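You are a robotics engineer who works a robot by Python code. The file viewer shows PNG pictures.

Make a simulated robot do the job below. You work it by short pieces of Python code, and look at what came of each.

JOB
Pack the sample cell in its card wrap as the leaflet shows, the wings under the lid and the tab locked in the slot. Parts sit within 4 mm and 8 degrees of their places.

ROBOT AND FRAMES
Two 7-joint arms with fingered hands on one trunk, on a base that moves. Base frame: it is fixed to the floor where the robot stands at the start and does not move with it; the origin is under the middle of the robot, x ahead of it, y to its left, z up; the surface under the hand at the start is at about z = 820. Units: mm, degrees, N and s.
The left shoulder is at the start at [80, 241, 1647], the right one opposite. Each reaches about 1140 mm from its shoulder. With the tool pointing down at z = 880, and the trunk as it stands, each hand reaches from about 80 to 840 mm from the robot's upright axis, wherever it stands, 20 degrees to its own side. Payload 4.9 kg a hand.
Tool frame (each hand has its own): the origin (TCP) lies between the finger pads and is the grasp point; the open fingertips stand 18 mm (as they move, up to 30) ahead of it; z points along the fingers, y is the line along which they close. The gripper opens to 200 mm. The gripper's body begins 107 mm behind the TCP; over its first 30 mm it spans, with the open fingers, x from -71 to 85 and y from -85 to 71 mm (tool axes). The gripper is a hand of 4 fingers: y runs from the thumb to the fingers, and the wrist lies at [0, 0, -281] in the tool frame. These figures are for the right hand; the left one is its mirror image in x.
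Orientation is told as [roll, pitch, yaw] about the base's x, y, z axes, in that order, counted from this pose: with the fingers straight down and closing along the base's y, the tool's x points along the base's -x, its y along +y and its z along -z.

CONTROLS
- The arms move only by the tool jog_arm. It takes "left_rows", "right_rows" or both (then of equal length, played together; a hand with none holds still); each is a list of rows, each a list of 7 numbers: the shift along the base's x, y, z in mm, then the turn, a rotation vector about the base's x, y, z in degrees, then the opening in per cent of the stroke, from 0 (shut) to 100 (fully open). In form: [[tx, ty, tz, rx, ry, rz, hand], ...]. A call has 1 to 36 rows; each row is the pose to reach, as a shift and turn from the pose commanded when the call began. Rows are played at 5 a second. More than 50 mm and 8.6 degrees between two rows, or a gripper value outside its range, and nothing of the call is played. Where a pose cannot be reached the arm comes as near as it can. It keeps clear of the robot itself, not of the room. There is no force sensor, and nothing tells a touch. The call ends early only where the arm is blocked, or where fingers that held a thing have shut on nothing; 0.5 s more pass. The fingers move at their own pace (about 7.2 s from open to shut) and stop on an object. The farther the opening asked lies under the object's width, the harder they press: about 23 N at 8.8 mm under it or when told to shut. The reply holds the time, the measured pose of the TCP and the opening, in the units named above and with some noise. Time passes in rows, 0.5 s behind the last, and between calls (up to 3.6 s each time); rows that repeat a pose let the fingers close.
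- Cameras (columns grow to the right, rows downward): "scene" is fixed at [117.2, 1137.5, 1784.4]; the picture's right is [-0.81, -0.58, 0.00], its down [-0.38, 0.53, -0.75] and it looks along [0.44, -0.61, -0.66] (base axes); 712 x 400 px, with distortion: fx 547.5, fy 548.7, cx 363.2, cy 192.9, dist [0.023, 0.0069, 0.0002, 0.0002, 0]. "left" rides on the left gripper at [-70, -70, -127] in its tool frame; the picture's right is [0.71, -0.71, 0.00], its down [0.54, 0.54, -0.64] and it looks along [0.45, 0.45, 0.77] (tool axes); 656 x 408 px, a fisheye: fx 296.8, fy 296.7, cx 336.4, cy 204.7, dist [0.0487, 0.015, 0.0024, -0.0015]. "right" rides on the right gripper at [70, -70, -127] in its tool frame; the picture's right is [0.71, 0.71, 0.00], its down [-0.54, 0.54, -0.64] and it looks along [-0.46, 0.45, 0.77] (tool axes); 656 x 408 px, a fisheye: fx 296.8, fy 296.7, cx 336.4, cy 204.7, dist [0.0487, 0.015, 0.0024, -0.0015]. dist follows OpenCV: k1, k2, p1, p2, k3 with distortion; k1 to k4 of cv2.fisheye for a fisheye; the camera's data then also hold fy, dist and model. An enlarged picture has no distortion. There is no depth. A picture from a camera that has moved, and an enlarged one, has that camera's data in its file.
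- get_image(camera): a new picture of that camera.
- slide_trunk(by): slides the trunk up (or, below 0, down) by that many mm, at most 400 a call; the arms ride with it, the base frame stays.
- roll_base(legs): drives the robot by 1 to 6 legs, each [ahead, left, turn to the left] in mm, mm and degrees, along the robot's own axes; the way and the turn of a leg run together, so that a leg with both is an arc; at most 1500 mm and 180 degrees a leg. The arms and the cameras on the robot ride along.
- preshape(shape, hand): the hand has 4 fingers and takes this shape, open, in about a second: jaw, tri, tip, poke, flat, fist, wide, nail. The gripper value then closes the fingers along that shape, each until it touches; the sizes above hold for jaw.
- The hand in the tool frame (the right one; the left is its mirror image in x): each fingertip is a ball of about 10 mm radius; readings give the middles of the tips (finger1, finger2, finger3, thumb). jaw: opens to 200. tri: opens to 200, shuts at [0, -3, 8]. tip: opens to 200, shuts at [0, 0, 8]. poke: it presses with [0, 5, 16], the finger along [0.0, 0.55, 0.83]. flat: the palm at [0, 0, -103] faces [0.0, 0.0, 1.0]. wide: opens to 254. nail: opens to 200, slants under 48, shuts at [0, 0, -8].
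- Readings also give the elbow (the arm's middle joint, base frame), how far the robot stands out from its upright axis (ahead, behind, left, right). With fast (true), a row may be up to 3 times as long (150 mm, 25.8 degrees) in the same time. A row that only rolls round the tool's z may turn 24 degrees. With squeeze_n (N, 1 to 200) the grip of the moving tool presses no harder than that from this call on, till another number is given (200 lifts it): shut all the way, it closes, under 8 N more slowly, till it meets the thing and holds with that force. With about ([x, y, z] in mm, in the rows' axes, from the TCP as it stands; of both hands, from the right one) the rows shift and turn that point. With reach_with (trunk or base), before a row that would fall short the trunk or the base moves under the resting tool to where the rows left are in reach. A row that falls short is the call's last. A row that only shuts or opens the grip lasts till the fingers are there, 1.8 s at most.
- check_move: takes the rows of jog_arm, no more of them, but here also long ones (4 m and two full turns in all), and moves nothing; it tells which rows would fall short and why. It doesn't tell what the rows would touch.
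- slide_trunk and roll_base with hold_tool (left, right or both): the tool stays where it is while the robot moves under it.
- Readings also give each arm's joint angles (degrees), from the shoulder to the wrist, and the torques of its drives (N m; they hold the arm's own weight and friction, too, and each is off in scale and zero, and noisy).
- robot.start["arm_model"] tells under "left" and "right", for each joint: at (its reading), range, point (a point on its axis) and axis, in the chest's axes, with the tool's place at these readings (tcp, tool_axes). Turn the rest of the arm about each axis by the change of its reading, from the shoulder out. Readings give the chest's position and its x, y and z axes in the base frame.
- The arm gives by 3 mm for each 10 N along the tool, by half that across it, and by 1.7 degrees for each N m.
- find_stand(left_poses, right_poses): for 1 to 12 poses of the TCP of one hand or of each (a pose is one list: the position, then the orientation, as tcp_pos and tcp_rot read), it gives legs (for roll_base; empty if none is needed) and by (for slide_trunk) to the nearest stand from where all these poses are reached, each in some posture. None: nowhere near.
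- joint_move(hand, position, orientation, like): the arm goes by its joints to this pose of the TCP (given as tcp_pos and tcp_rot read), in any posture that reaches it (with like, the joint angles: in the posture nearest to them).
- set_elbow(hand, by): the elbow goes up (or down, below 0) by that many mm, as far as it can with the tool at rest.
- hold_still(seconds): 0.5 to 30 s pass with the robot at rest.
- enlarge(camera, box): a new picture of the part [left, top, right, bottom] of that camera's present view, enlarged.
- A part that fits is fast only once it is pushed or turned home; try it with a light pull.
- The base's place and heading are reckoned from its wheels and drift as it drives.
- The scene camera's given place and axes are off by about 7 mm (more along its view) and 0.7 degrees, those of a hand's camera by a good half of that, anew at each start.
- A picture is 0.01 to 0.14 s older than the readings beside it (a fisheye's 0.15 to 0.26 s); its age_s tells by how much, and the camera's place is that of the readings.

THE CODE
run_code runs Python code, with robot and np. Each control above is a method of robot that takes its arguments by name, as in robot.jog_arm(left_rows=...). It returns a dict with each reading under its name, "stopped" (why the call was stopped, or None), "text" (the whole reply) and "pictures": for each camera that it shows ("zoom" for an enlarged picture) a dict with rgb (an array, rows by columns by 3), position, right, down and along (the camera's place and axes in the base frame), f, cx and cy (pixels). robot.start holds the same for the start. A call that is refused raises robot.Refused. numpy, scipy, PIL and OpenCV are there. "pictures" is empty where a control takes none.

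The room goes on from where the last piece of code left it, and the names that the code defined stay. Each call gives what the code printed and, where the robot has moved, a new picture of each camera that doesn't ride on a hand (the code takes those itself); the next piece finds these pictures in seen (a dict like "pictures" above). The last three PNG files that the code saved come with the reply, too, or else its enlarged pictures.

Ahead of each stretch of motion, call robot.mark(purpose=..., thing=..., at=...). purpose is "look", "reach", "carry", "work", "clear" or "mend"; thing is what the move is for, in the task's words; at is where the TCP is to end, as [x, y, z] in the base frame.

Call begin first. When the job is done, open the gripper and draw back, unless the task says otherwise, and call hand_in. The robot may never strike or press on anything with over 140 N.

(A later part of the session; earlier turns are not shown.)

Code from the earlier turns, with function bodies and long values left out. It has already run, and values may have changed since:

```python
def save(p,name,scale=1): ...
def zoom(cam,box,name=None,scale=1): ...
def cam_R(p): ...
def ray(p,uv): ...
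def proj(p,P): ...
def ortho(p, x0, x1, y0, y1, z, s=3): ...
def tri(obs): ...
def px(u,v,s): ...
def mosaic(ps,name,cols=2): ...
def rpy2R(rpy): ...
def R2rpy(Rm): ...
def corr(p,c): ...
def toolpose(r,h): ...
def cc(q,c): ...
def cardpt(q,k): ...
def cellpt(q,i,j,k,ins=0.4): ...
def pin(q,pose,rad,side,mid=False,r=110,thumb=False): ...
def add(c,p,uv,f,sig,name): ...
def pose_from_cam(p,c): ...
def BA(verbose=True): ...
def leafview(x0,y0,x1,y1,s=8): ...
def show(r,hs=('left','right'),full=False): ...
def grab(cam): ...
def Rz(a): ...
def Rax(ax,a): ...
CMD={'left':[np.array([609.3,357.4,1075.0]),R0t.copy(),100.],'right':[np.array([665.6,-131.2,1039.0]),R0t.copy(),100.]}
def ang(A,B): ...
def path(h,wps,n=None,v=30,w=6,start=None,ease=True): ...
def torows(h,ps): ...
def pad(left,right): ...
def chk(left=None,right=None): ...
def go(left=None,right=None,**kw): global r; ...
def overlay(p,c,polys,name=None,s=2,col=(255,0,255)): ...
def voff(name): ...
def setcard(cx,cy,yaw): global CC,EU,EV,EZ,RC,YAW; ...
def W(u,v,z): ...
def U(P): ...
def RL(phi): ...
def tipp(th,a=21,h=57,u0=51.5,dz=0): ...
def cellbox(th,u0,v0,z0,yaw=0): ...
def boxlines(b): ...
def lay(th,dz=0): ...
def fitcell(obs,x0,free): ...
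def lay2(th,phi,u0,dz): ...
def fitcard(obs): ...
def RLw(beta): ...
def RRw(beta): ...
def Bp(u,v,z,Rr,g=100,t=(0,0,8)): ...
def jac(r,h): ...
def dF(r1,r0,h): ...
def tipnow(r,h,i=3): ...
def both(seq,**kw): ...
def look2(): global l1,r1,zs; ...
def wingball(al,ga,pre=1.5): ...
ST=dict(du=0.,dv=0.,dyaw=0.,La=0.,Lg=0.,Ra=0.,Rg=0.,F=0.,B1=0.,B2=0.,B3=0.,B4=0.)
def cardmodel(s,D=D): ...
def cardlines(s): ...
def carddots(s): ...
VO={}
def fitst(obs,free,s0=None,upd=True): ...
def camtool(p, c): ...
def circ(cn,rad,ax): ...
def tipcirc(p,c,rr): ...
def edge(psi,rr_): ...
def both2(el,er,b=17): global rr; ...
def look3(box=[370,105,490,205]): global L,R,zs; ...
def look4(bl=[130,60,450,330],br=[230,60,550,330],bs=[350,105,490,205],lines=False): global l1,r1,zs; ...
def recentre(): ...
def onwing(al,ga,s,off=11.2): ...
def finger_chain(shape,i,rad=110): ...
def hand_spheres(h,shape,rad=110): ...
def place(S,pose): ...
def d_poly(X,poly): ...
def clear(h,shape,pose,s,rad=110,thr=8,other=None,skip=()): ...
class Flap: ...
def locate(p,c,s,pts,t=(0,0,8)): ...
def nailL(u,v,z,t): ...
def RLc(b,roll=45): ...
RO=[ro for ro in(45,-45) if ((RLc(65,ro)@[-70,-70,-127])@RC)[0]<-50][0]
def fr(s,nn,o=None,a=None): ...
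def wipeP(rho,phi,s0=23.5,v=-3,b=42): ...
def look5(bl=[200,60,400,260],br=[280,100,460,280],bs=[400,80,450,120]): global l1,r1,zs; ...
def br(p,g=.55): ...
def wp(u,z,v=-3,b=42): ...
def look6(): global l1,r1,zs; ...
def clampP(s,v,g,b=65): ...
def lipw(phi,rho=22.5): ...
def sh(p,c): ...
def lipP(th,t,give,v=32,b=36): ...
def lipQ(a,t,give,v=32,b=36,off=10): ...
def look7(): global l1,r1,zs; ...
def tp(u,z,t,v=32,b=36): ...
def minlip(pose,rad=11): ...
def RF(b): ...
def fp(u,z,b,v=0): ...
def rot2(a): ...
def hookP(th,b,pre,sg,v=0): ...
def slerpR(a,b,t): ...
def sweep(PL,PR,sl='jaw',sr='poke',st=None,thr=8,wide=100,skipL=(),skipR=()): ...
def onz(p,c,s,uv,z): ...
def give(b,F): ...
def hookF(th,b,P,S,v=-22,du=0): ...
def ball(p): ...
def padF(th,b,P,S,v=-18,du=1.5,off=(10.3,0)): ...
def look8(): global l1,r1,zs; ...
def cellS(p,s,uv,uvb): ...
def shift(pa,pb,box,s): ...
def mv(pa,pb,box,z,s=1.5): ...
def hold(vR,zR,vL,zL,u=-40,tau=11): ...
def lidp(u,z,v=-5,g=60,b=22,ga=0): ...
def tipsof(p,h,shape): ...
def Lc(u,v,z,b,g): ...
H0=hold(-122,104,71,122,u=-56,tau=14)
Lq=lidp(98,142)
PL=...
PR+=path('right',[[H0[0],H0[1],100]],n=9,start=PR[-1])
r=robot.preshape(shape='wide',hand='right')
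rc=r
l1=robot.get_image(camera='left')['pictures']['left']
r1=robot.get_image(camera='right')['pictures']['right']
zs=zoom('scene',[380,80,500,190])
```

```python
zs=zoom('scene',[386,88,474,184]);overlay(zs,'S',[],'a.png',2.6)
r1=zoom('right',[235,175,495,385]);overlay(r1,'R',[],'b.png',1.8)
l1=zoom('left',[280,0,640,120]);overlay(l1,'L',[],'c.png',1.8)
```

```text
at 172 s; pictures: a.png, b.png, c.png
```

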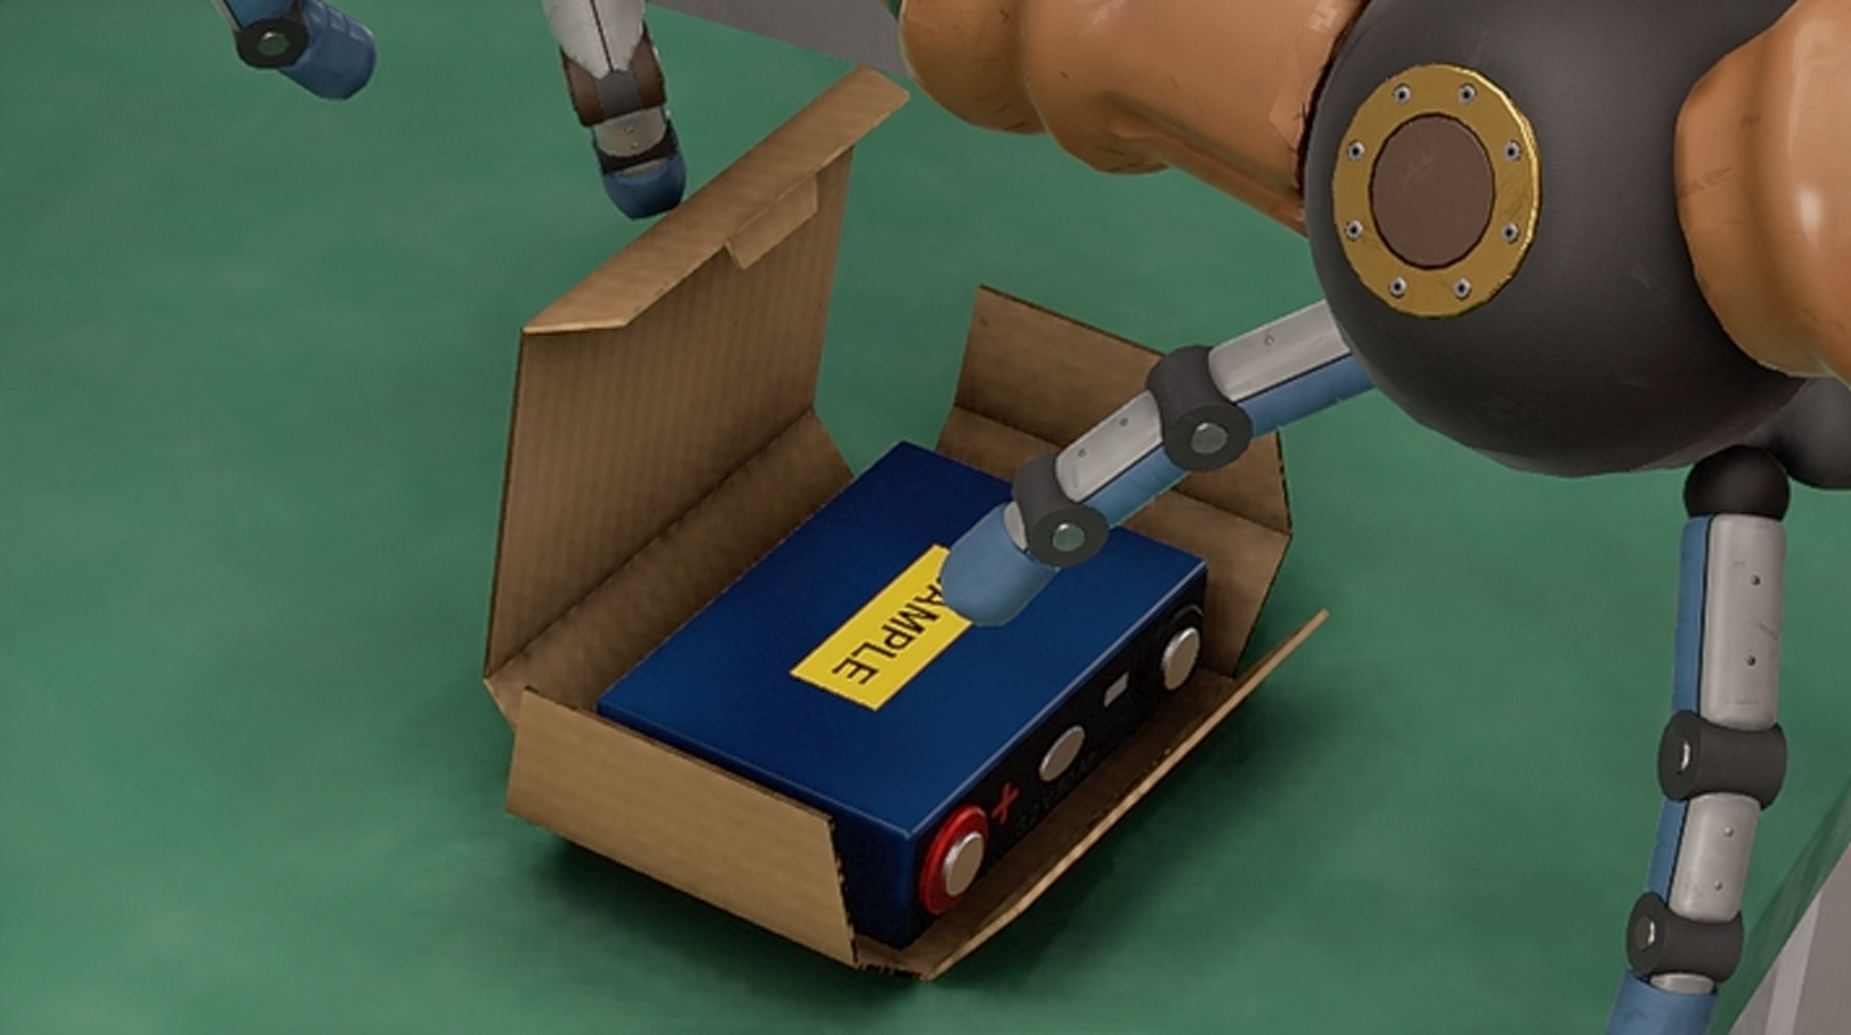

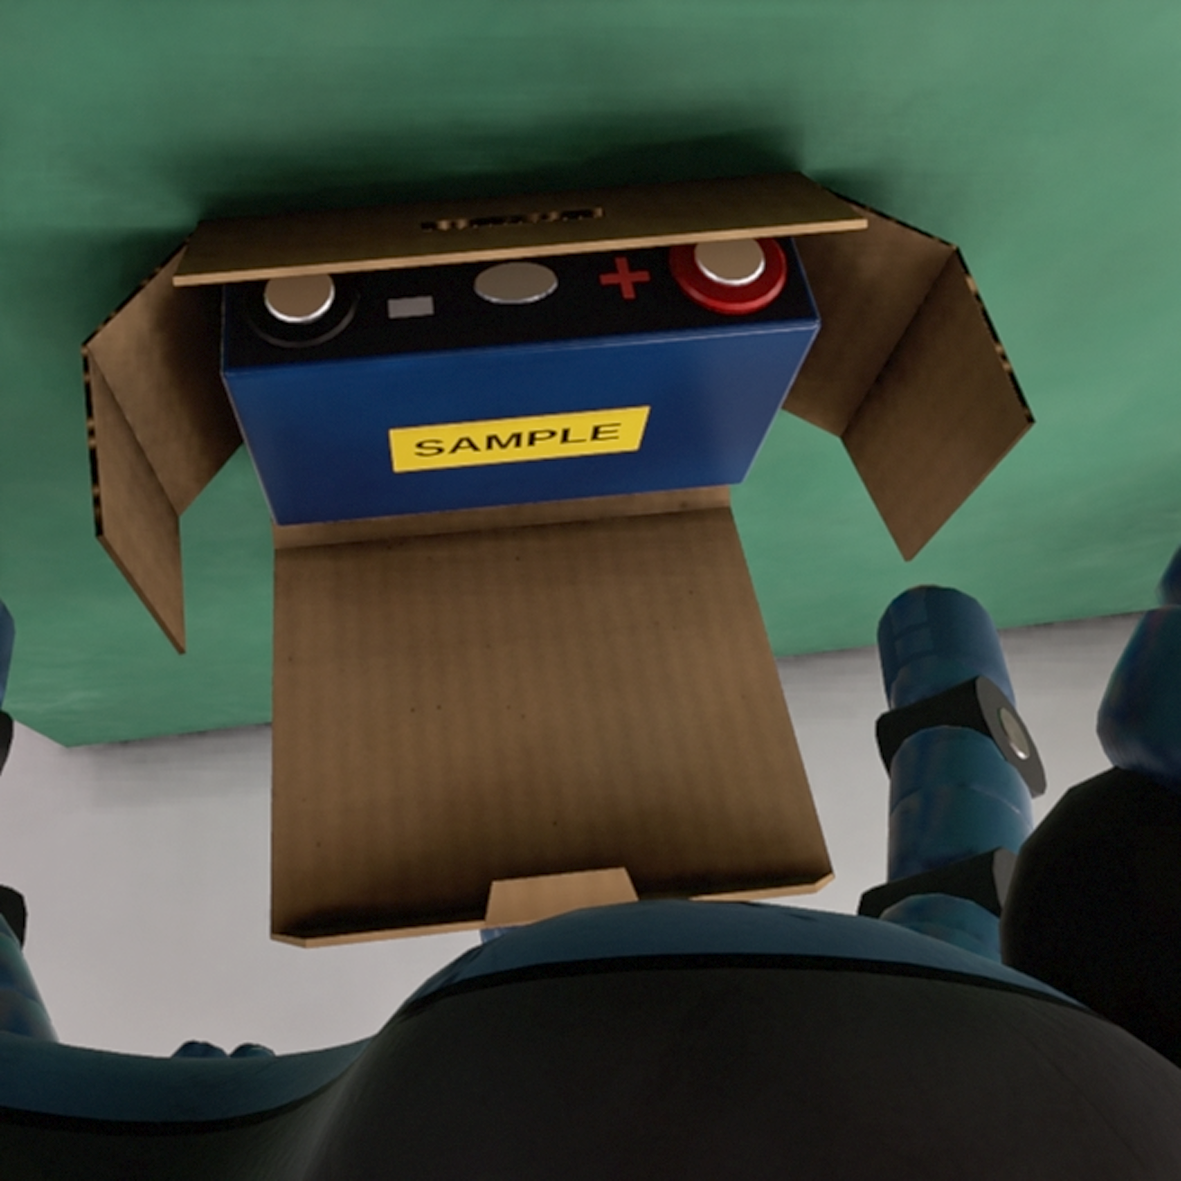

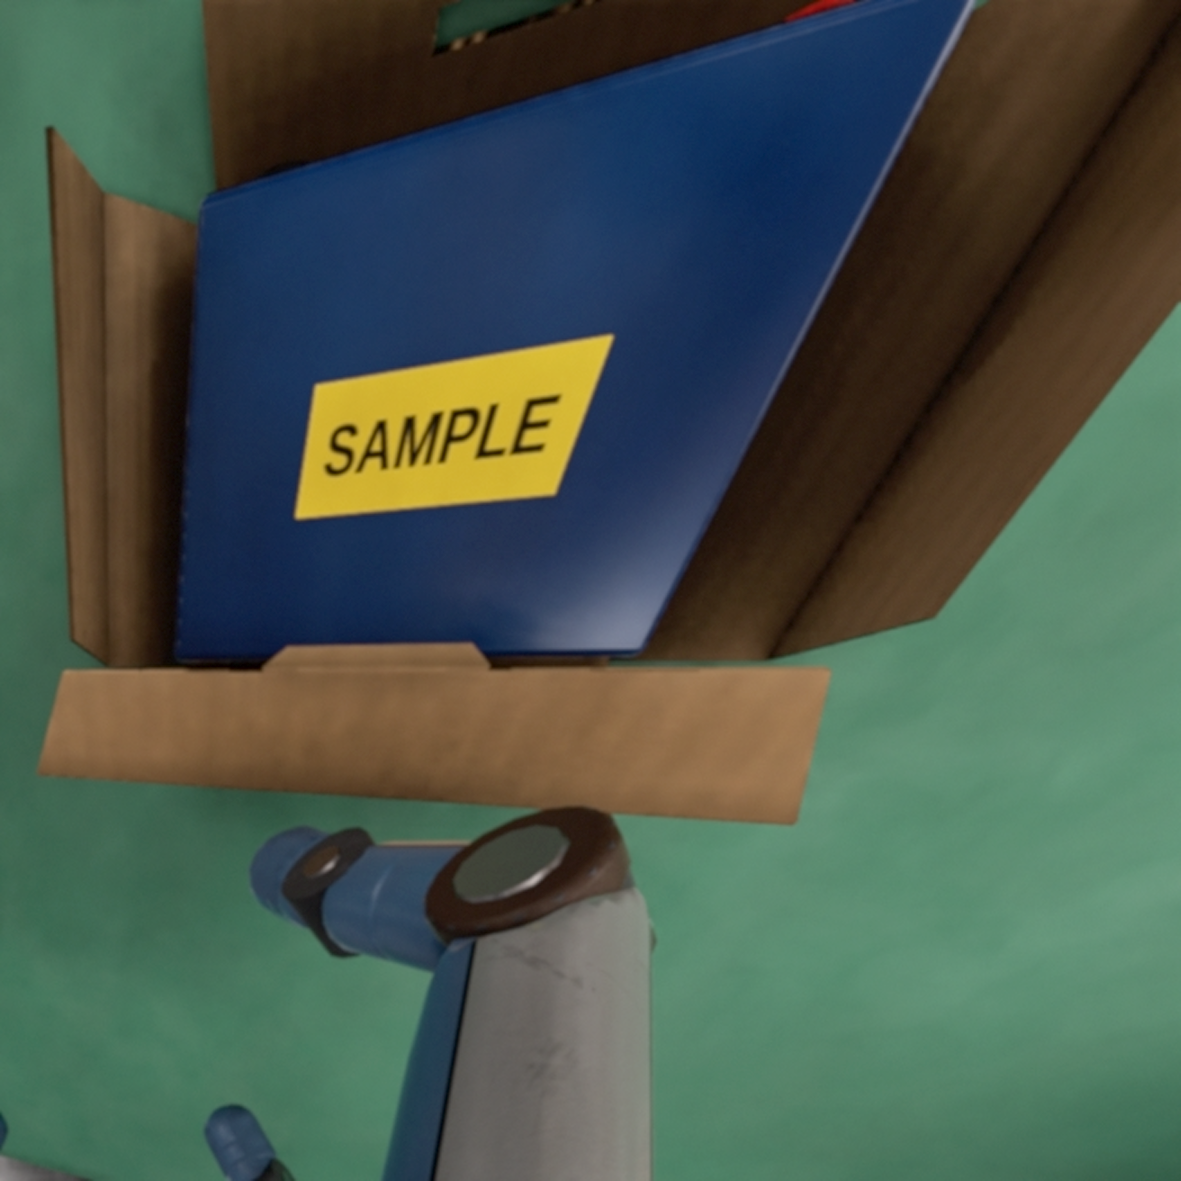

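```python
o=fitst([(zs,'S',2.6,{'lidL':(523,331),'lipL':(626,324),'lidR':(864,66),'lipR':(909,96),'tabL':(742,267),'tabR':(816,209),'bkL':(486,678),'bkR':(812,408),'Lw_b':(527,688),'Lc_b':(507,807),'Lw_f':(830,817),'Lc_f':(857,964),'f0L':(929,977),'fR':(1327,612),'Rc_f':(1290,536),'Rw_b':(982,286),'Rc_b':(955,405),'bRf':(1234,678)}),
(r1,'R',1.8,{'fR':(174,280),'fL':(867,224),'Rc_f':(85,345),'Rw_f':(99,538),'Rw_b':(184,653),'Rc_b':(179,515),'Lc_f':(955,247),'Lw_f':(1031,424),'Lw_b':(909,560),'Lc_b':(842,436),'bkR':(275,548),'bkL':(730,506),'lidR':(272,936),'lidL':(832,876),'lipR':(305,943),'lipL':(817,887),'tabR':(492,882),'tabL':(624,868)}),
(l1,'L',1.8,{'lipR':(63,671),'lidR':(39,774),'lipL':(830,669),'lidL':(796,824),'tabR':(286,646),'tabL':(475,643),'Rw_f':(50,127),'Rc_f':(105,194),'Rw_b':(72,638),'Lw_b':(936,617)})],['du','dv','dyaw','dz','F','La','Lg','Ra','Rg','B1','B2','B3','B4'])
recentre();print(CC,YAW)
for uv in[(597,706),(903,441),(1206,560),(908,836)]: print('S',onz(zs,'S',2.6,uv,40.8)+VO['S']@RC)
for uv in[(199,201),(174,659),(644,656)]: print('L',onz(l1,'L',1.8,uv,40.8-VO['L'][2])+VO['L']@RC)
m=cardmodel(ST)
for k in['bkL','lidL','lipL','tabL','Lw_f','Rw_f','fL']: print(k,U(m[k]))
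```

```text
{'du': 3.2, 'dv': -0.26, 'dyaw': 0.84, 'dz': 0.32, 'F': 53.82, 'La': 37.94, 'Lg': 45.78, 'Ra': 50.51, 'Rg': 46.49, 'B1': 49.26, 'B2': 44.57, 'B3': 74.48, 'B4': 80.81} res [-1.1  0.1 -0.6 -0.3 -0.7 -0.6  0.5 -0.3  0.3  0.4  0.3  0.1  0.4  1.6  1.1  0.4 -0.6  0.1 -0.2  0.1 -0.4  0.6  0.2 -0.2 -0.1 -0.4  0.5 -0.2  0.8 -0.6 -0.4 -0.2 -0.1
 -0.6 -0.2 -0.3  0.1  0.3 -0.7 -0.2 -0.2  0.4  0.1 -0.5 -0.3  0.  -0.4  1.1  0.2  0.5  0.3 -0.3  0.2  0.2 -0.1  0.7 -0.6 -0.7  0.9 -1.  -0.8 -0.5  0.8 -0.7  0.  -0.1
 -0.2  0.2  0.3  0.   0.1  0.   0.6 -0.4 -0.1  0.3  0.8 -0.6 -0.   0.2  0.9  0.3 -0.1  0.2 -0.2  0.  -1.  -0.7  0.2  0.5 -1.2  0.3] voff [ 0.3  0.2  0.3  1.3 -1.   0.1 -3.1 -0.5 -2.3]
[716.91  17.48 818.3 ] -1.4099999999999993
S [48.52 78.37 41.13]
S [ 49.21 -70.41  41.13]
S [-45.95 -70.42  41.13]
S [-45.6   77.11  41.13]
L [-44.65 -73.25  40.8 ]
L [ 51.27 -73.42  40.8 ]
L [51.87 75.97 40.8 ]
bkL [82.69 79.   33.55]
lidL [ 75.13  79.   146.5 ]
lipL [ 52.12  66.5  151.26]
tabL [ 48.8   17.2  142.57]
Lw_f [-45.4  116.43  71.13]
Rw_f [-45.4  -99.67  77.59]
fL [-79.64  78.    34.24]
at 172 s; pictures: none, as the robot has not moved
```

```python
def wideg(p): return [p[0],p[1],100]
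A_=wideg(hold(-120,64,68,93,-36,12));B_=wideg(hold(-57,60,131,90,-36,12));C_=wideg(hold(-57,57,133,60,-36,12))
PA=path('right',[wideg(hold(-123,88,66,110,-40,13)),A_],n=4)
PB=path('right',[B_],n=6,start=A_)+path('right',[C_],n=3,start=B_)
PC=[hold(-57-t,57-5*t,133-75*t,np.interp(t,[0,.45,.8,1],[60,63,59,52]),-36-4*t,12+4*t) for t in np.linspace(0,1,16)[1:]]
print([round(p[2]) for p in PC],tipsof(PC[-1],'right','wide'))
PL=path('left',[lidp(93,139)],n=8)
sweep(PL,PA,sr='wide',thr=8)
for p in (PB+PC)[::3]: print([x for x in clear('right','wide',p,ST,rad=10+1.27*p[2],thr=10) if 'wing' not in x])
chk(PL,PA+PB+PC)
```

```text
[95, 92, 90, 87, 84, 82, 79, 76, 73, 71, 68, 65, 62, 59, 57] [[-152.0, 58.0, 20.0], [-40.0, 58.0, 52.0], [-40.0, -58.0, 52.0], [-152.0, -58.0, 20.0]]
2 L ['th.2-lid 8', 'th.2-lip 8'] R []
3 L ['th.2-lid 7', 'th.2-lip 7'] R ['f3.1-Rwing 6', 'f3.2-Rwing 6']
4 L ['th.2-lid 7', 'th.2-lip 7'] R ['f3.1-Rwing 6', 'f3.2-Rwing 6']
5 L ['th.2-lid 7', 'th.2-lip 7'] R ['f3.1-Rwing 6', 'f3.2-Rwing 6']
6 L ['th.2-lid 7', 'th.2-lip 7'] R ['f3.1-Rwing 6', 'f3.2-Rwing 6']
7 L ['th.2-lid 7', 'th.2-lip 7'] R ['f3.1-Rwing 6', 'f3.2-Rwing 6']
[]
[]
[]
['th.2-table 7', 'f3.2-cell 7']
['th.2-table 7', 'f3.2-cell 6']
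['th.2-table 7', 'f3.2-cell 5']
['th.2-table 8', 'f3.2-cell 4']
['th.2-table 9', 'f2.2-cell 7', 'f3.2-cell 3']
28 every row is in reach
left fingertips at the last pose, as now bent (base frame): [[807.0, -81.0, 994.0], [905.0, -83.0, 994.0], [907.0, 7.0, 957.0], [810.0, 10.0, 957.0]]
right fingertips at the last pose, as now bent (base frame): [[527.0, 120.0, 844.0], [712.0, 115.0, 897.0], [708.0, -78.0, 898.0], [520.0, -73.0, 848.0]]
at 172 s; pictures: scene
```

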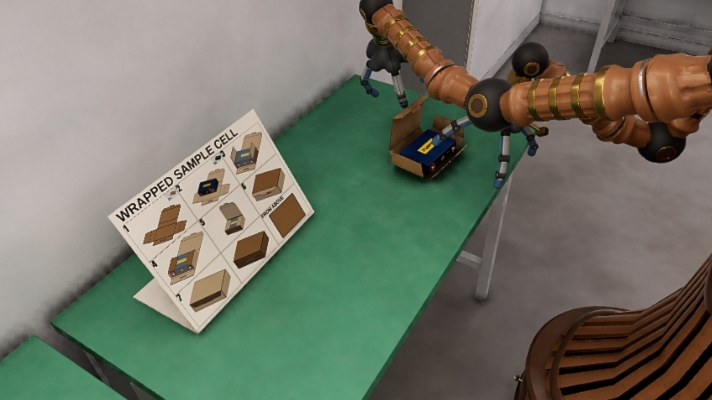

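```python
robot.mark(purpose='work',thing='side walls and wings (fold them onto the cell)',at=list(map(float,PC[-1][0])))
r=go(right=PA+PB)
print([tipnow(r,'right',i).round(1) for i in range(4)],dF(r,rc,'right'))
def look9(br=[190,190,480,380],bs=[386,100,474,184],bl=[280,0,640,120]):
    global l1,r1,zs
    zs=zoom('scene',bs);overlay(zs,'S',carddots(ST),'a.png',1.6)
    r1=zoom('right',br);overlay(r1,'R',carddots(ST),'b.png',1.5)
    l1=zoom('left',bl);overlay(l1,'L',carddots(ST),'c.png',1.3)
ST.update(Ra=88,Rg=82)
look9()
```

```text
stopped None clock 175.0
right [589.5, 60.9, 854.0] [9.2, -8.0, -47.3] w 253.3 wide
  tips [[138.0, -0.5, -10.0], [0.0, 135.6, -8.8], [-139.3, 0.0, -10.1], [-0.3, -137.2, -13.4]]
  q [-16.8, 15.3, -20.3, 103.4, -1.9, -107.5, -7.2] tau [1.05, 20.48, 1.56, 13.2, -0.36, 0.36, -0.09] elb [224.8, -182.7, 973.8]
right err [-0.62  1.89  2.44] [-0.13 -0.14 -0.16]
[array([-226. ,  137.9,   26.2]), array([-36.3, 135.5,  65.8]), array([-34.5, -58.9,  65. ]), array([-226.2,  -56.6,   27.1])] [ 0.62  0.49 -4.29]
at 175 s; pictures: scene, a.png, b.png, c.png
```

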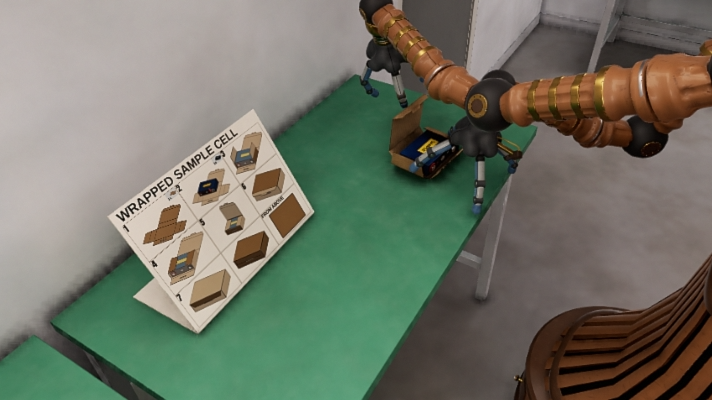

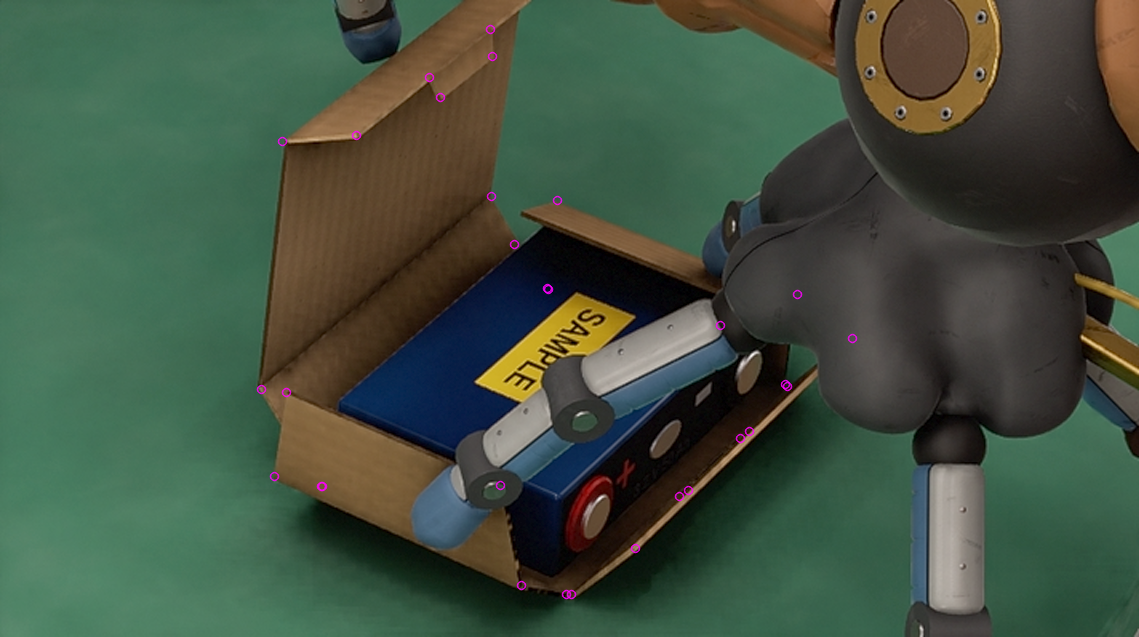

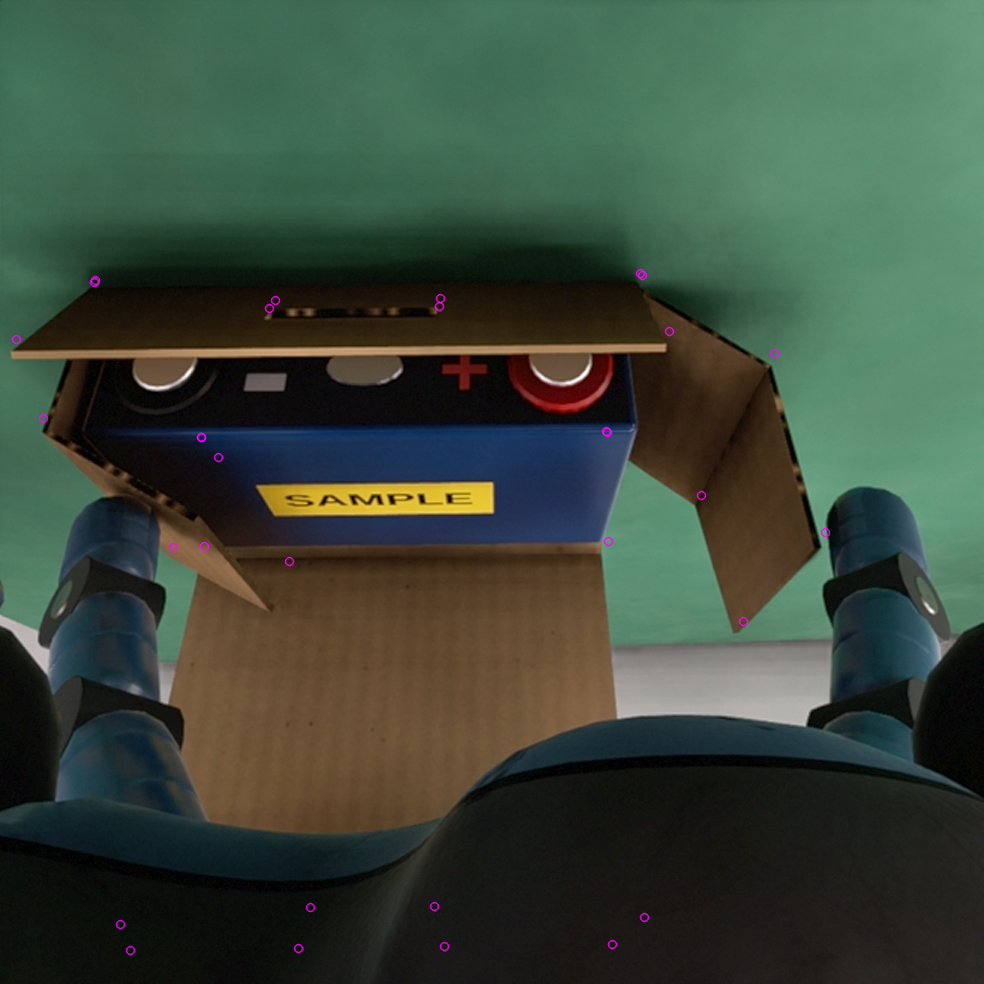

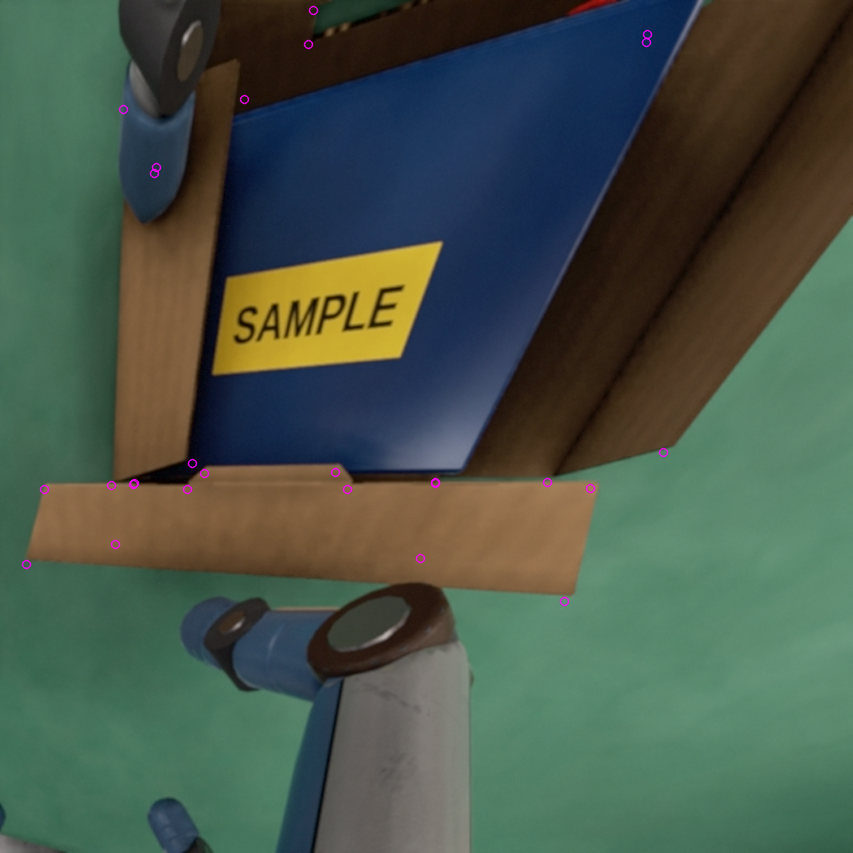

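```python
PC=[hold(-58,58-5*t,134-76*t,np.interp(t,[0,.45,.8,1],[60,62,58,53]),-36-3*t,12+4*t) for t in np.linspace(0,1,16)[1:]]
r=go(right=PC)
print([tipnow(r,'right',i).round(1) for i in range(4)],dF(r,rc,'right'))
ST.update(Ra=88,Rg=90,La=88,Lg=90)
look9(br=[170,150,500,350])
```

```text
stopped None clock 178.7
right [620.7, 24.1, 866.5] [12.0, -11.4, -47.4] w 151.0 wide
  tips [[78.8, 0.4, 10.3], [0.7, 84.9, 9.1], [-79.5, 0.7, 8.8], [0.4, -83.2, 9.2]]
  q [-13.4, 14.4, -19.6, 105.8, -4.6, -105.2, -12.6] tau [2.53, 15.09, 1.51, 10.01, -0.14, -0.99, -0.04] elb [223.6, -189.7, 973.4]
right err [0.72 4.24 3.5 ] [ 0.24 -0.5   0.25]
[array([-146.8,   60.1,   22.8]), array([-36.9,  65. ,  56.6]), array([-39.2, -51.3,  55.6]), array([-150.2,  -54.4,   22.3])] [3.14 3.   2.55]
at 179 s; pictures: scene, a.png, b.png, c.png
```

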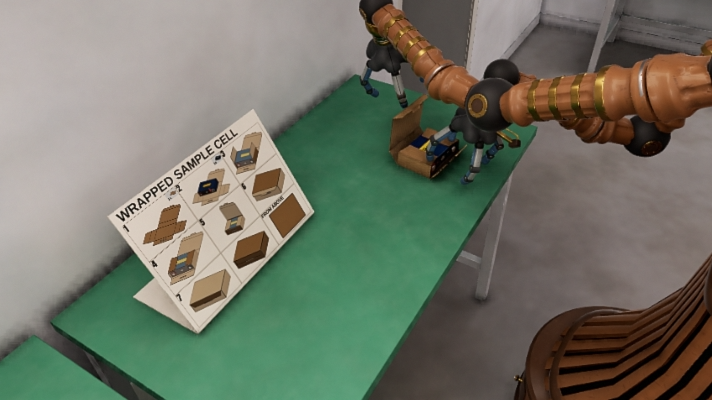

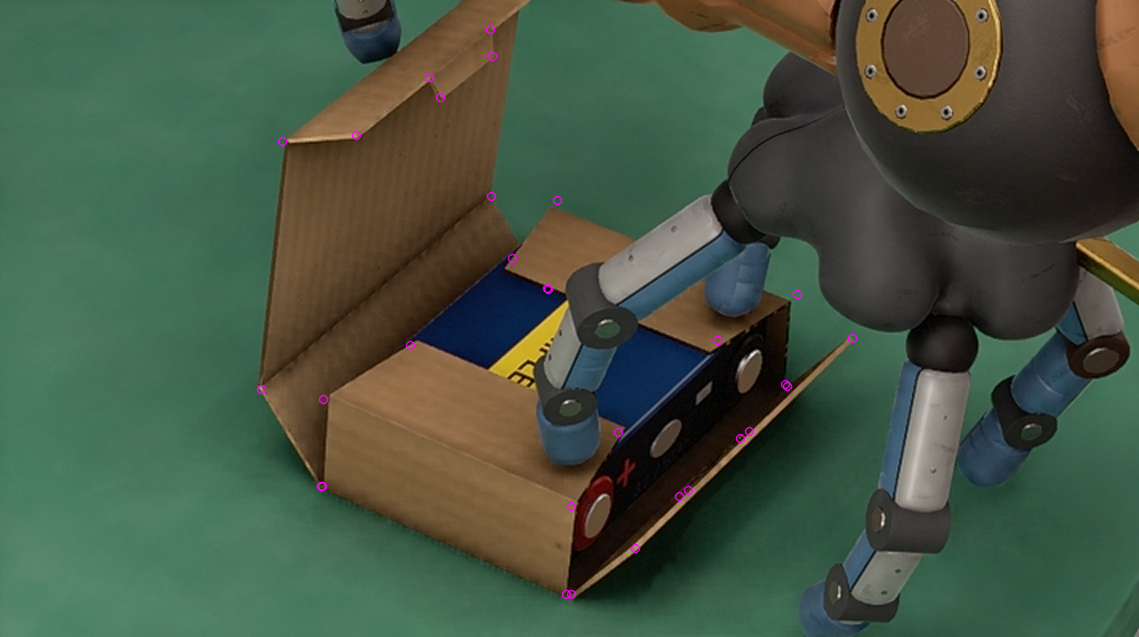

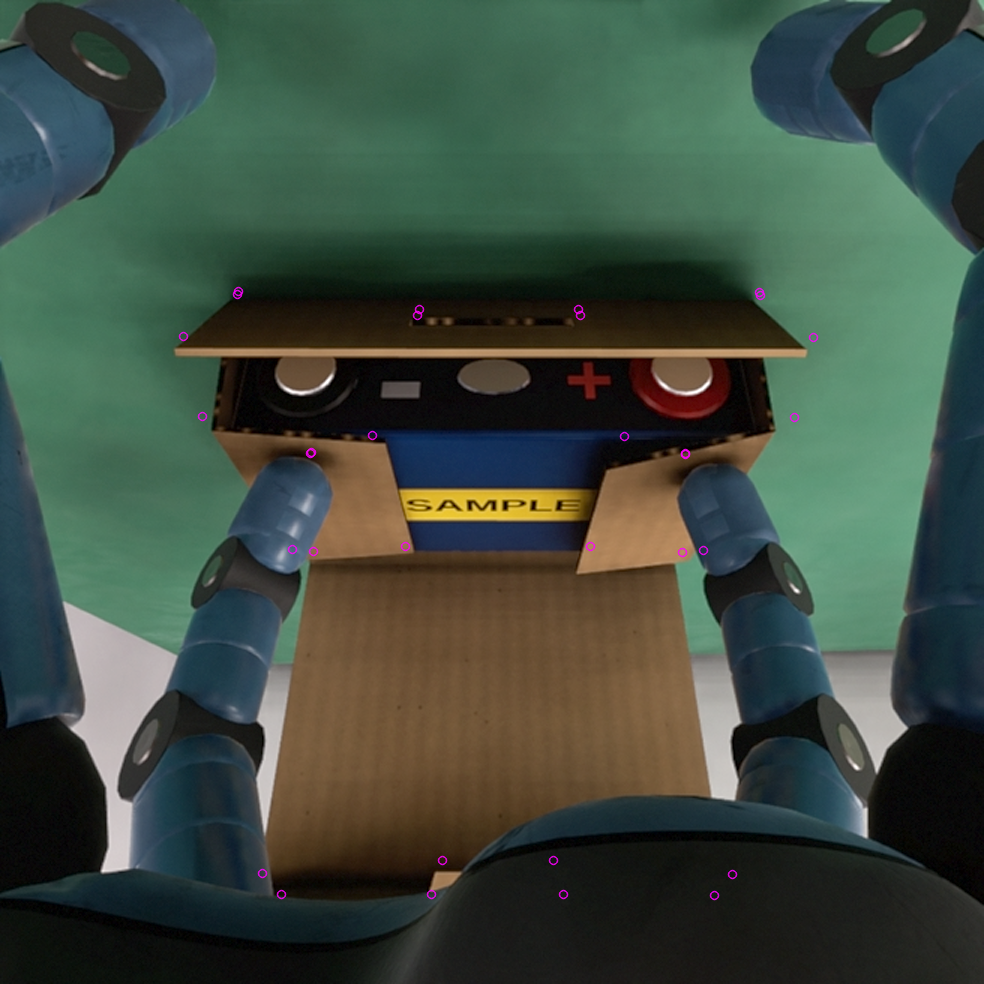

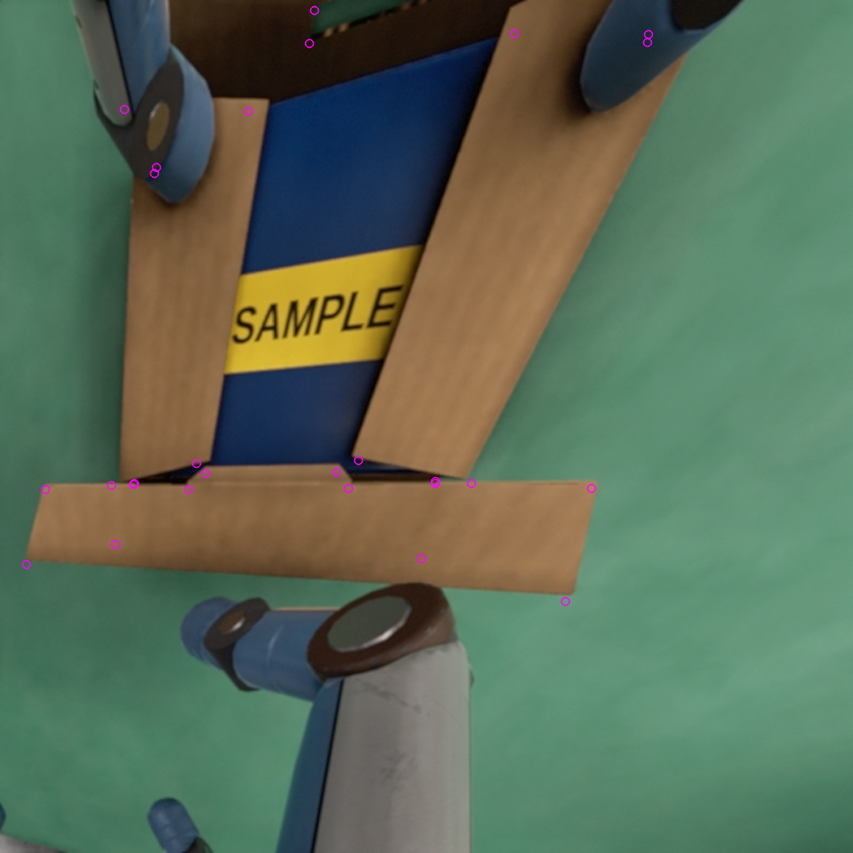

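```python
ST.update(Ra=93,Rg=85,La=93,Lg=79,dz=1.0)
def lidst(A): B1=np.interp(A,[93.8,135,155,168,180],[49.3,72,81,86,91]);return {**ST,'B1':B1,'B2':A-B1}
def lidball(A,s,off=11.5,B1=None):
    B1=np.radians(lidst(A)['B1'] if B1 is None else B1);a=np.radians(A)
    return np.array([54.5,1.7])+43.2*np.array([np.cos(B1),np.sin(B1)])+s*np.array([np.cos(a),np.sin(a)])+off*np.array([np.sin(a),-np.cos(a)])
for A,s_,ga in[(100,105,0),(115,103,0),(128,100,0),(134,98,1),(138,97,2),(142,96,3),(150,94,5),(158,92,8),(162,90,10)]:
    b=lidball(A,s_);p=lidp(b[0],b[1],ga=ga);s=lidst(A);m=cardmodel(s);h=U(m['bkL'])
    print(A,b.round(1),'lip',U(m['lipL'])[[0,2]].round(),'ceil',round(h[2]+(h[0]-46.4)*np.tan(np.radians(180-A))),'rear',tipsof(p,'left','jaw')[2],clear('left','jaw',p,s,rad=70,thr=5),[x for x in clear('right','wide',CMD['right'],s,rad=82,thr=12,other=('left','jaw',p,70)) if 'wing' not in x and 'cell' not in x and 'table' not in x and 'wall' not in x])
```

```text
100 [ 73.8 141.5] lip [ 38. 150.] ceil 230 rear [173.0, -5.0, 141.0] ['th.2-lid 1', 'th.2-lip 2'] []
115 [ 42.3 137.7] lip [  4. 138.] ceil 102 rear [141.0, -5.0, 138.0] ['th.2-lid 1', 'th.2-lip 4'] []
128 [ 18.1 127.7] lip [-21. 122.] ceil 73 rear [117.0, -5.0, 128.0] ['th.2-lid 1'] []
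134 [  8.4 121.1] lip [-31. 113.] ceil 65 rear [107.0, -5.0, 119.0] ['th.2-lid 1'] ['f2.0-lip 4', 'f2.1-lip 3', 'f3.0-lip 4', 'f3.1-lip 3']
138 [  2.5 116.5] lip [-37. 106.] ceil 61 rear [101.0, -5.0, 113.0] ['th.2-lid 1'] ['f2.0-lip 3', 'f2.1-lip -3', 'f3.0-lip 3', 'f3.1-lip -3']
142 [ -3.  111.6] lip [-43.  99.] ceil 58 rear [96.0, -5.0, 106.0] ['th.2-lid 1'] ['f2.0-lid 11', 'f2.1-lid 10', 'f3.0-lid 11', 'f3.1-lid 10', 'f2.0-lip 5', 'f2.1-lip -8', 'f2.2-lip 11', 'f3.0-lip 5', 'f3.1-lip -8', 'f3.2-lip 11']
150 [-12.7 101. ] lip [-52.  84.] ceil 53 rear [86.0, -5.0, 92.0] ['th.2-lid 1'] ['f2.0-lid 8', 'f2.1-lid -1', 'f3.0-lid 8', 'f3.1-lid -1', 'f2.0-lip 8', 'f2.1-lip -10', 'f2.2-lip -2', 'f3.0-lip 8', 'f3.1-lip -10', 'f3.2-lip -2']
158 [-20.6  89.6] lip [-59.  68.] ceil 50 rear [77.0, -5.0, 76.0] ['th.2-lid 1'] ['f2.1-lid -10', 'f2.2-lid -2', 'f3.1-lid -10', 'f3.2-lid -2', 'f2.1-lip -12', 'f2.2-lip -6', 'f3.1-lip -12', 'f3.2-lip -6', 'f2.0-other_th.0 18', 'f3.0-other_th.0 21', 'f3.1-other_th.0 21']
162 [-22.8  83.4] lip [-61.  60.] ceil 49 rear [75.0, -5.0, 66.0] ['th.2-lid 1'] ['f2.1-lid -10', 'f2.2-lid -10', 'f3.1-lid -10', 'f3.2-lid -10', 'f2.1-lip -8', 'f2.2-lip -8', 'f3.1-lip -8', 'f3.2-lip -8', 'f2.0-other_th.0 17', 'f2.1-other_th.0 19', 'f3.0-other_th.0 19', 'f3.1-other_th.0 19']
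at 179 s; pictures: none, as the robot has not moved
```

```python
def LP(A,s_,ga,v=-8): b=lidball(A,s_);return lidp(b[0],b[1],v=v,ga=ga)
PL=path('left',[LP(97,105,0),LP(115,103,0),LP(128,100,0),LP(136.5,98,1)],n=10)
PR=[CMD['right']]*4+path('right',[hold(-59,53.5,57,51.5,-40,19)],n=4)
for p in PR: p[2]=CMD['right'][2]
robot.mark(purpose='work',thing='back wall and lid (fold them over the wings)',at=list(map(float,LP(160,92,9)[0])))
chk(PL+[LP(150,94,5),LP(162,90,10),LP(168,88,18),LP(178,87,9)],PR)
r=go(left=PL,right=PR)
print([tipnow(r,'right',i).round(1) for i in range(4)],dF(r,rc,'right'),tipnow(r,'left'),dF(r,rc,'left'))
ST.update(lidst(136.5))
look9(br=[170,150,500,350],bl=[200,0,640,300])
```

```text
14 every row is in reach
left fingertips at the last pose, as now bent (base frame): [[688.0, -81.0, 914.0], [784.0, -83.0, 898.0], [781.0, 7.0, 862.0], [684.0, 10.0, 878.0]]
right fingertips at the last pose, as now bent (base frame): [[576.0, 72.0, 834.0], [675.0, 74.0, 869.0], [672.0, -33.0, 870.0], [570.0, -33.0, 835.0]]
stopped None clock 181.4
left [769.9, -36.0, 962.6] [15.0, -16.2, -138.2] w 119.6 jaw
  tips [[-70.2, -0.4, 7.8], [0.3, 68.6, 7.7], [69.4, -0.1, 7.2], [0.3, -70.1, 8.3]]
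  q [1.1, 43.0, -25.5, 75.1, 39.6, -104.3, -13.2] tau [1.13, 31.29, 5.31, 12.15, 0.71, -0.03, 0.11] elb [410.6, 230.7, 1095.2]
right [621.3, 21.5, 863.0] [13.7, -14.1, -48.1] w 144.1 wide
  tips [[81.1, -0.7, 7.9], [-0.8, 81.4, 8.7], [-81.5, 0.0, 8.1], [0.0, -82.5, 7.9]]
  q [-13.5, 12.8, -20.4, 106.6, -7.5, -102.7, -12.4] tau [0.73, 14.02, 1.39, 10.21, -0.17, -0.79, -0.12] elb [210.0, -196.8, 969.2]
left err [ 0.12 -1.27  0.47] [0.1  0.23 0.12]
right err [1.84 2.82 3.52] [ 0.41 -0.56 -0.08]
[array([-147.5,   58.3,   17.3]), array([-37.9,  58.7,  55.4]), array([-38.7, -55.9,  56.9]), array([-148.1,  -56.9,   18.3])] [3.13 1.86 3.02] [  4.29  -9.17 119.09] [0.5  0.33 4.24]
at 182 s; pictures: scene, a.png, b.png, c.png
```

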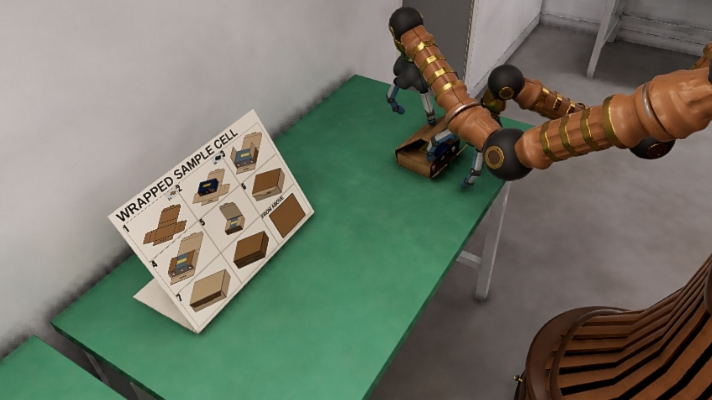

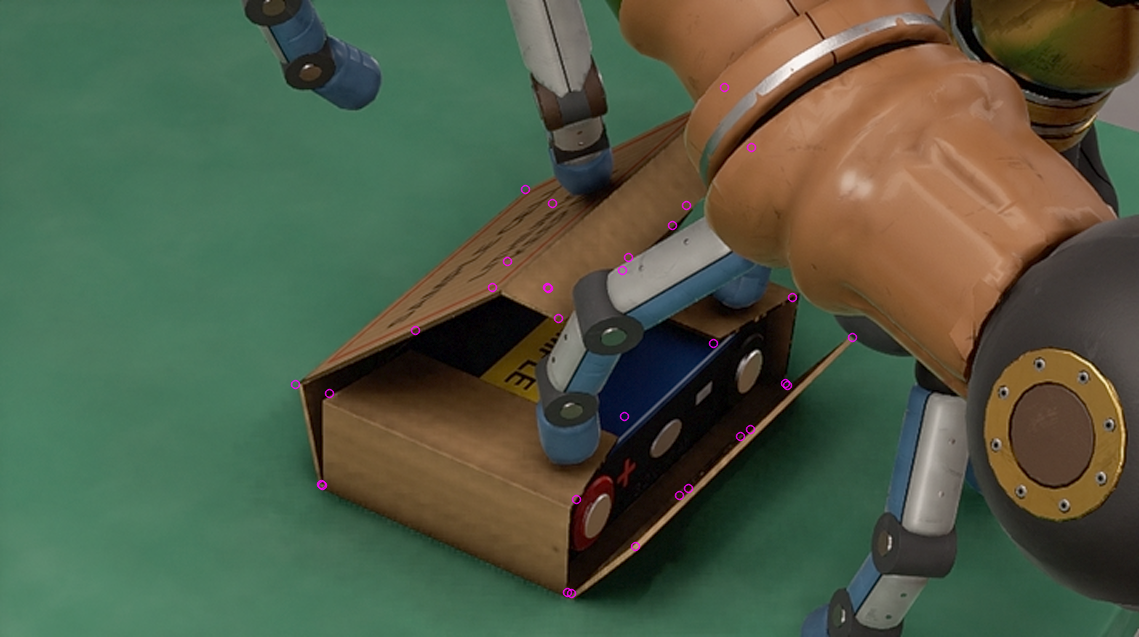

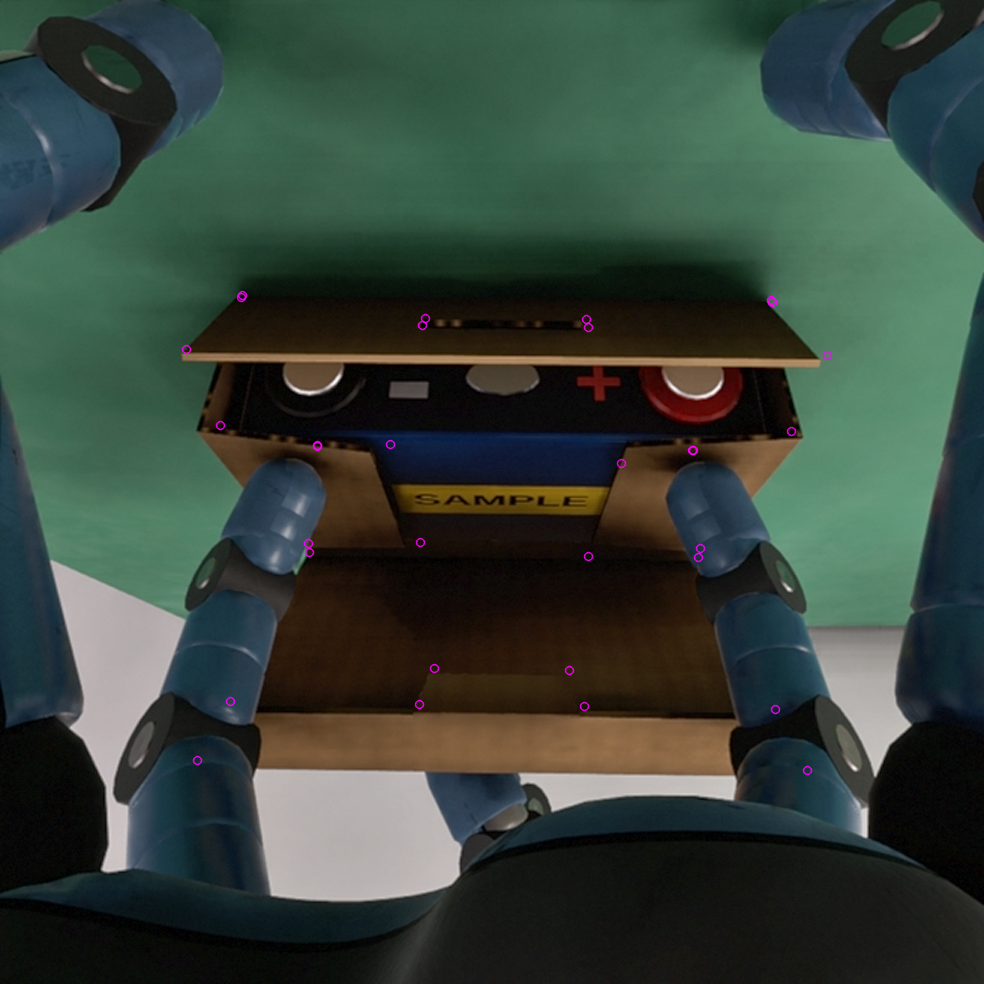

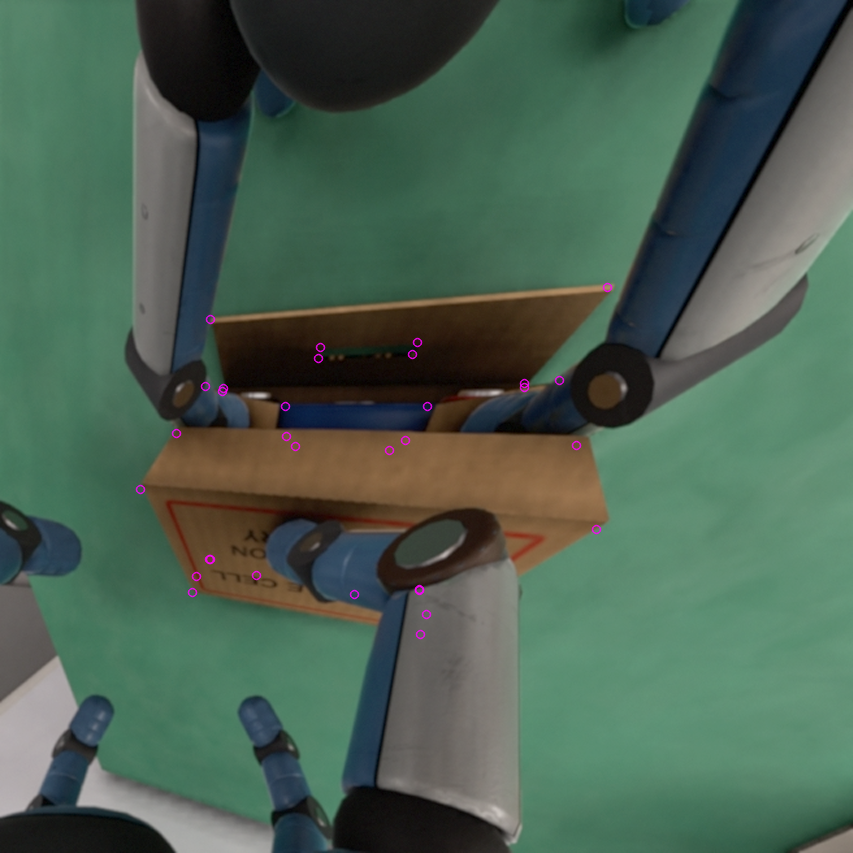

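```python
gH=CMD['right'][2]
def hh(u,z): p=hold(-59,z+1,57,z-1,u,19);p[2]=gH;return p
PR=[hh(-44,52.5),hh(-51,52.5),hh(-62,54),hh(-80,58),hh(-100,65)]
PR+=path('right',[Bp(-165,-20,62,RF(24),gH)],n=7,start=PR[-1])
AA=[138.5,142,146,150,154,157,158]
PL=[LP(a,np.interp(a,[136.5,158],[98,93]),np.interp(a,[136.5,158],[1,9]),v=-9) for a in AA]
sweep(PL,PR,sr='wide',st=[lidst(a) for a in AA],thr=5,skipL=('th.2',))
r=go(left=PL,right=PR)
print(tipnow(r,'left'),dF(r,rc,'left'))
ST.update(lidst(158))
look9(br=[170,130,500,350],bl=[200,0,640,300])
```

```text
0 L [] R ['f2.2-Lwing -5', 'f3.2-Rwing -1', 'f2.1-lip 4', 'f3.1-lip 4', 'f1.2-table 4', 'f2.2-cell 2', 'f3.2-cell 4']
1 L [] R ['f2.2-Lwing -5', 'f3.2-Rwing -1', 'f1.2-table 4', 'f2.2-cell 3', 'f3.2-cell 4']
2 L [] R ['f2.2-Lwing 3']
stopped None clock 184.4
left [746.5, -34.6, 926.9] [9.2, -22.0, -136.4] w 120.2 jaw
  tips [[-70.2, -0.4, 7.8], [0.3, 68.6, 7.7], [69.4, -0.1, 7.2], [0.3, -70.1, 8.3]]
  q [0.0, 42.8, -24.7, 69.2, 42.0, -106.1, -12.9] tau [1.65, 31.19, 4.35, 12.82, 0.69, -0.09, 0.11] elb [411.2, 221.9, 1092.8]
right [548.9, 3.0, 889.5] [23.9, 0.0, -91.3] w 143.5 wide
  tips [[81.1, -0.7, 7.9], [-0.5, 81.4, 7.9], [-81.5, 0.0, 8.1], [0.0, -82.5, 7.9]]
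  q [-16.5, 2.9, -19.2, 121.2, -13.7, -103.9, 31.5] tau [2.34, 14.18, 0.45, 12.34, -0.66, 0.41, -0.27] elb [132.7, -211.7, 949.4]
left err [-0.55  0.58  0.71] [0.01 0.21 0.01]
right err [0.69 1.38 1.89] [0.   0.1  0.11]
[-22.08  -8.29  90.5 ] [1.24 0.01 4.07]
at 184 s; pictures: scene, a.png, b.png, c.png
```

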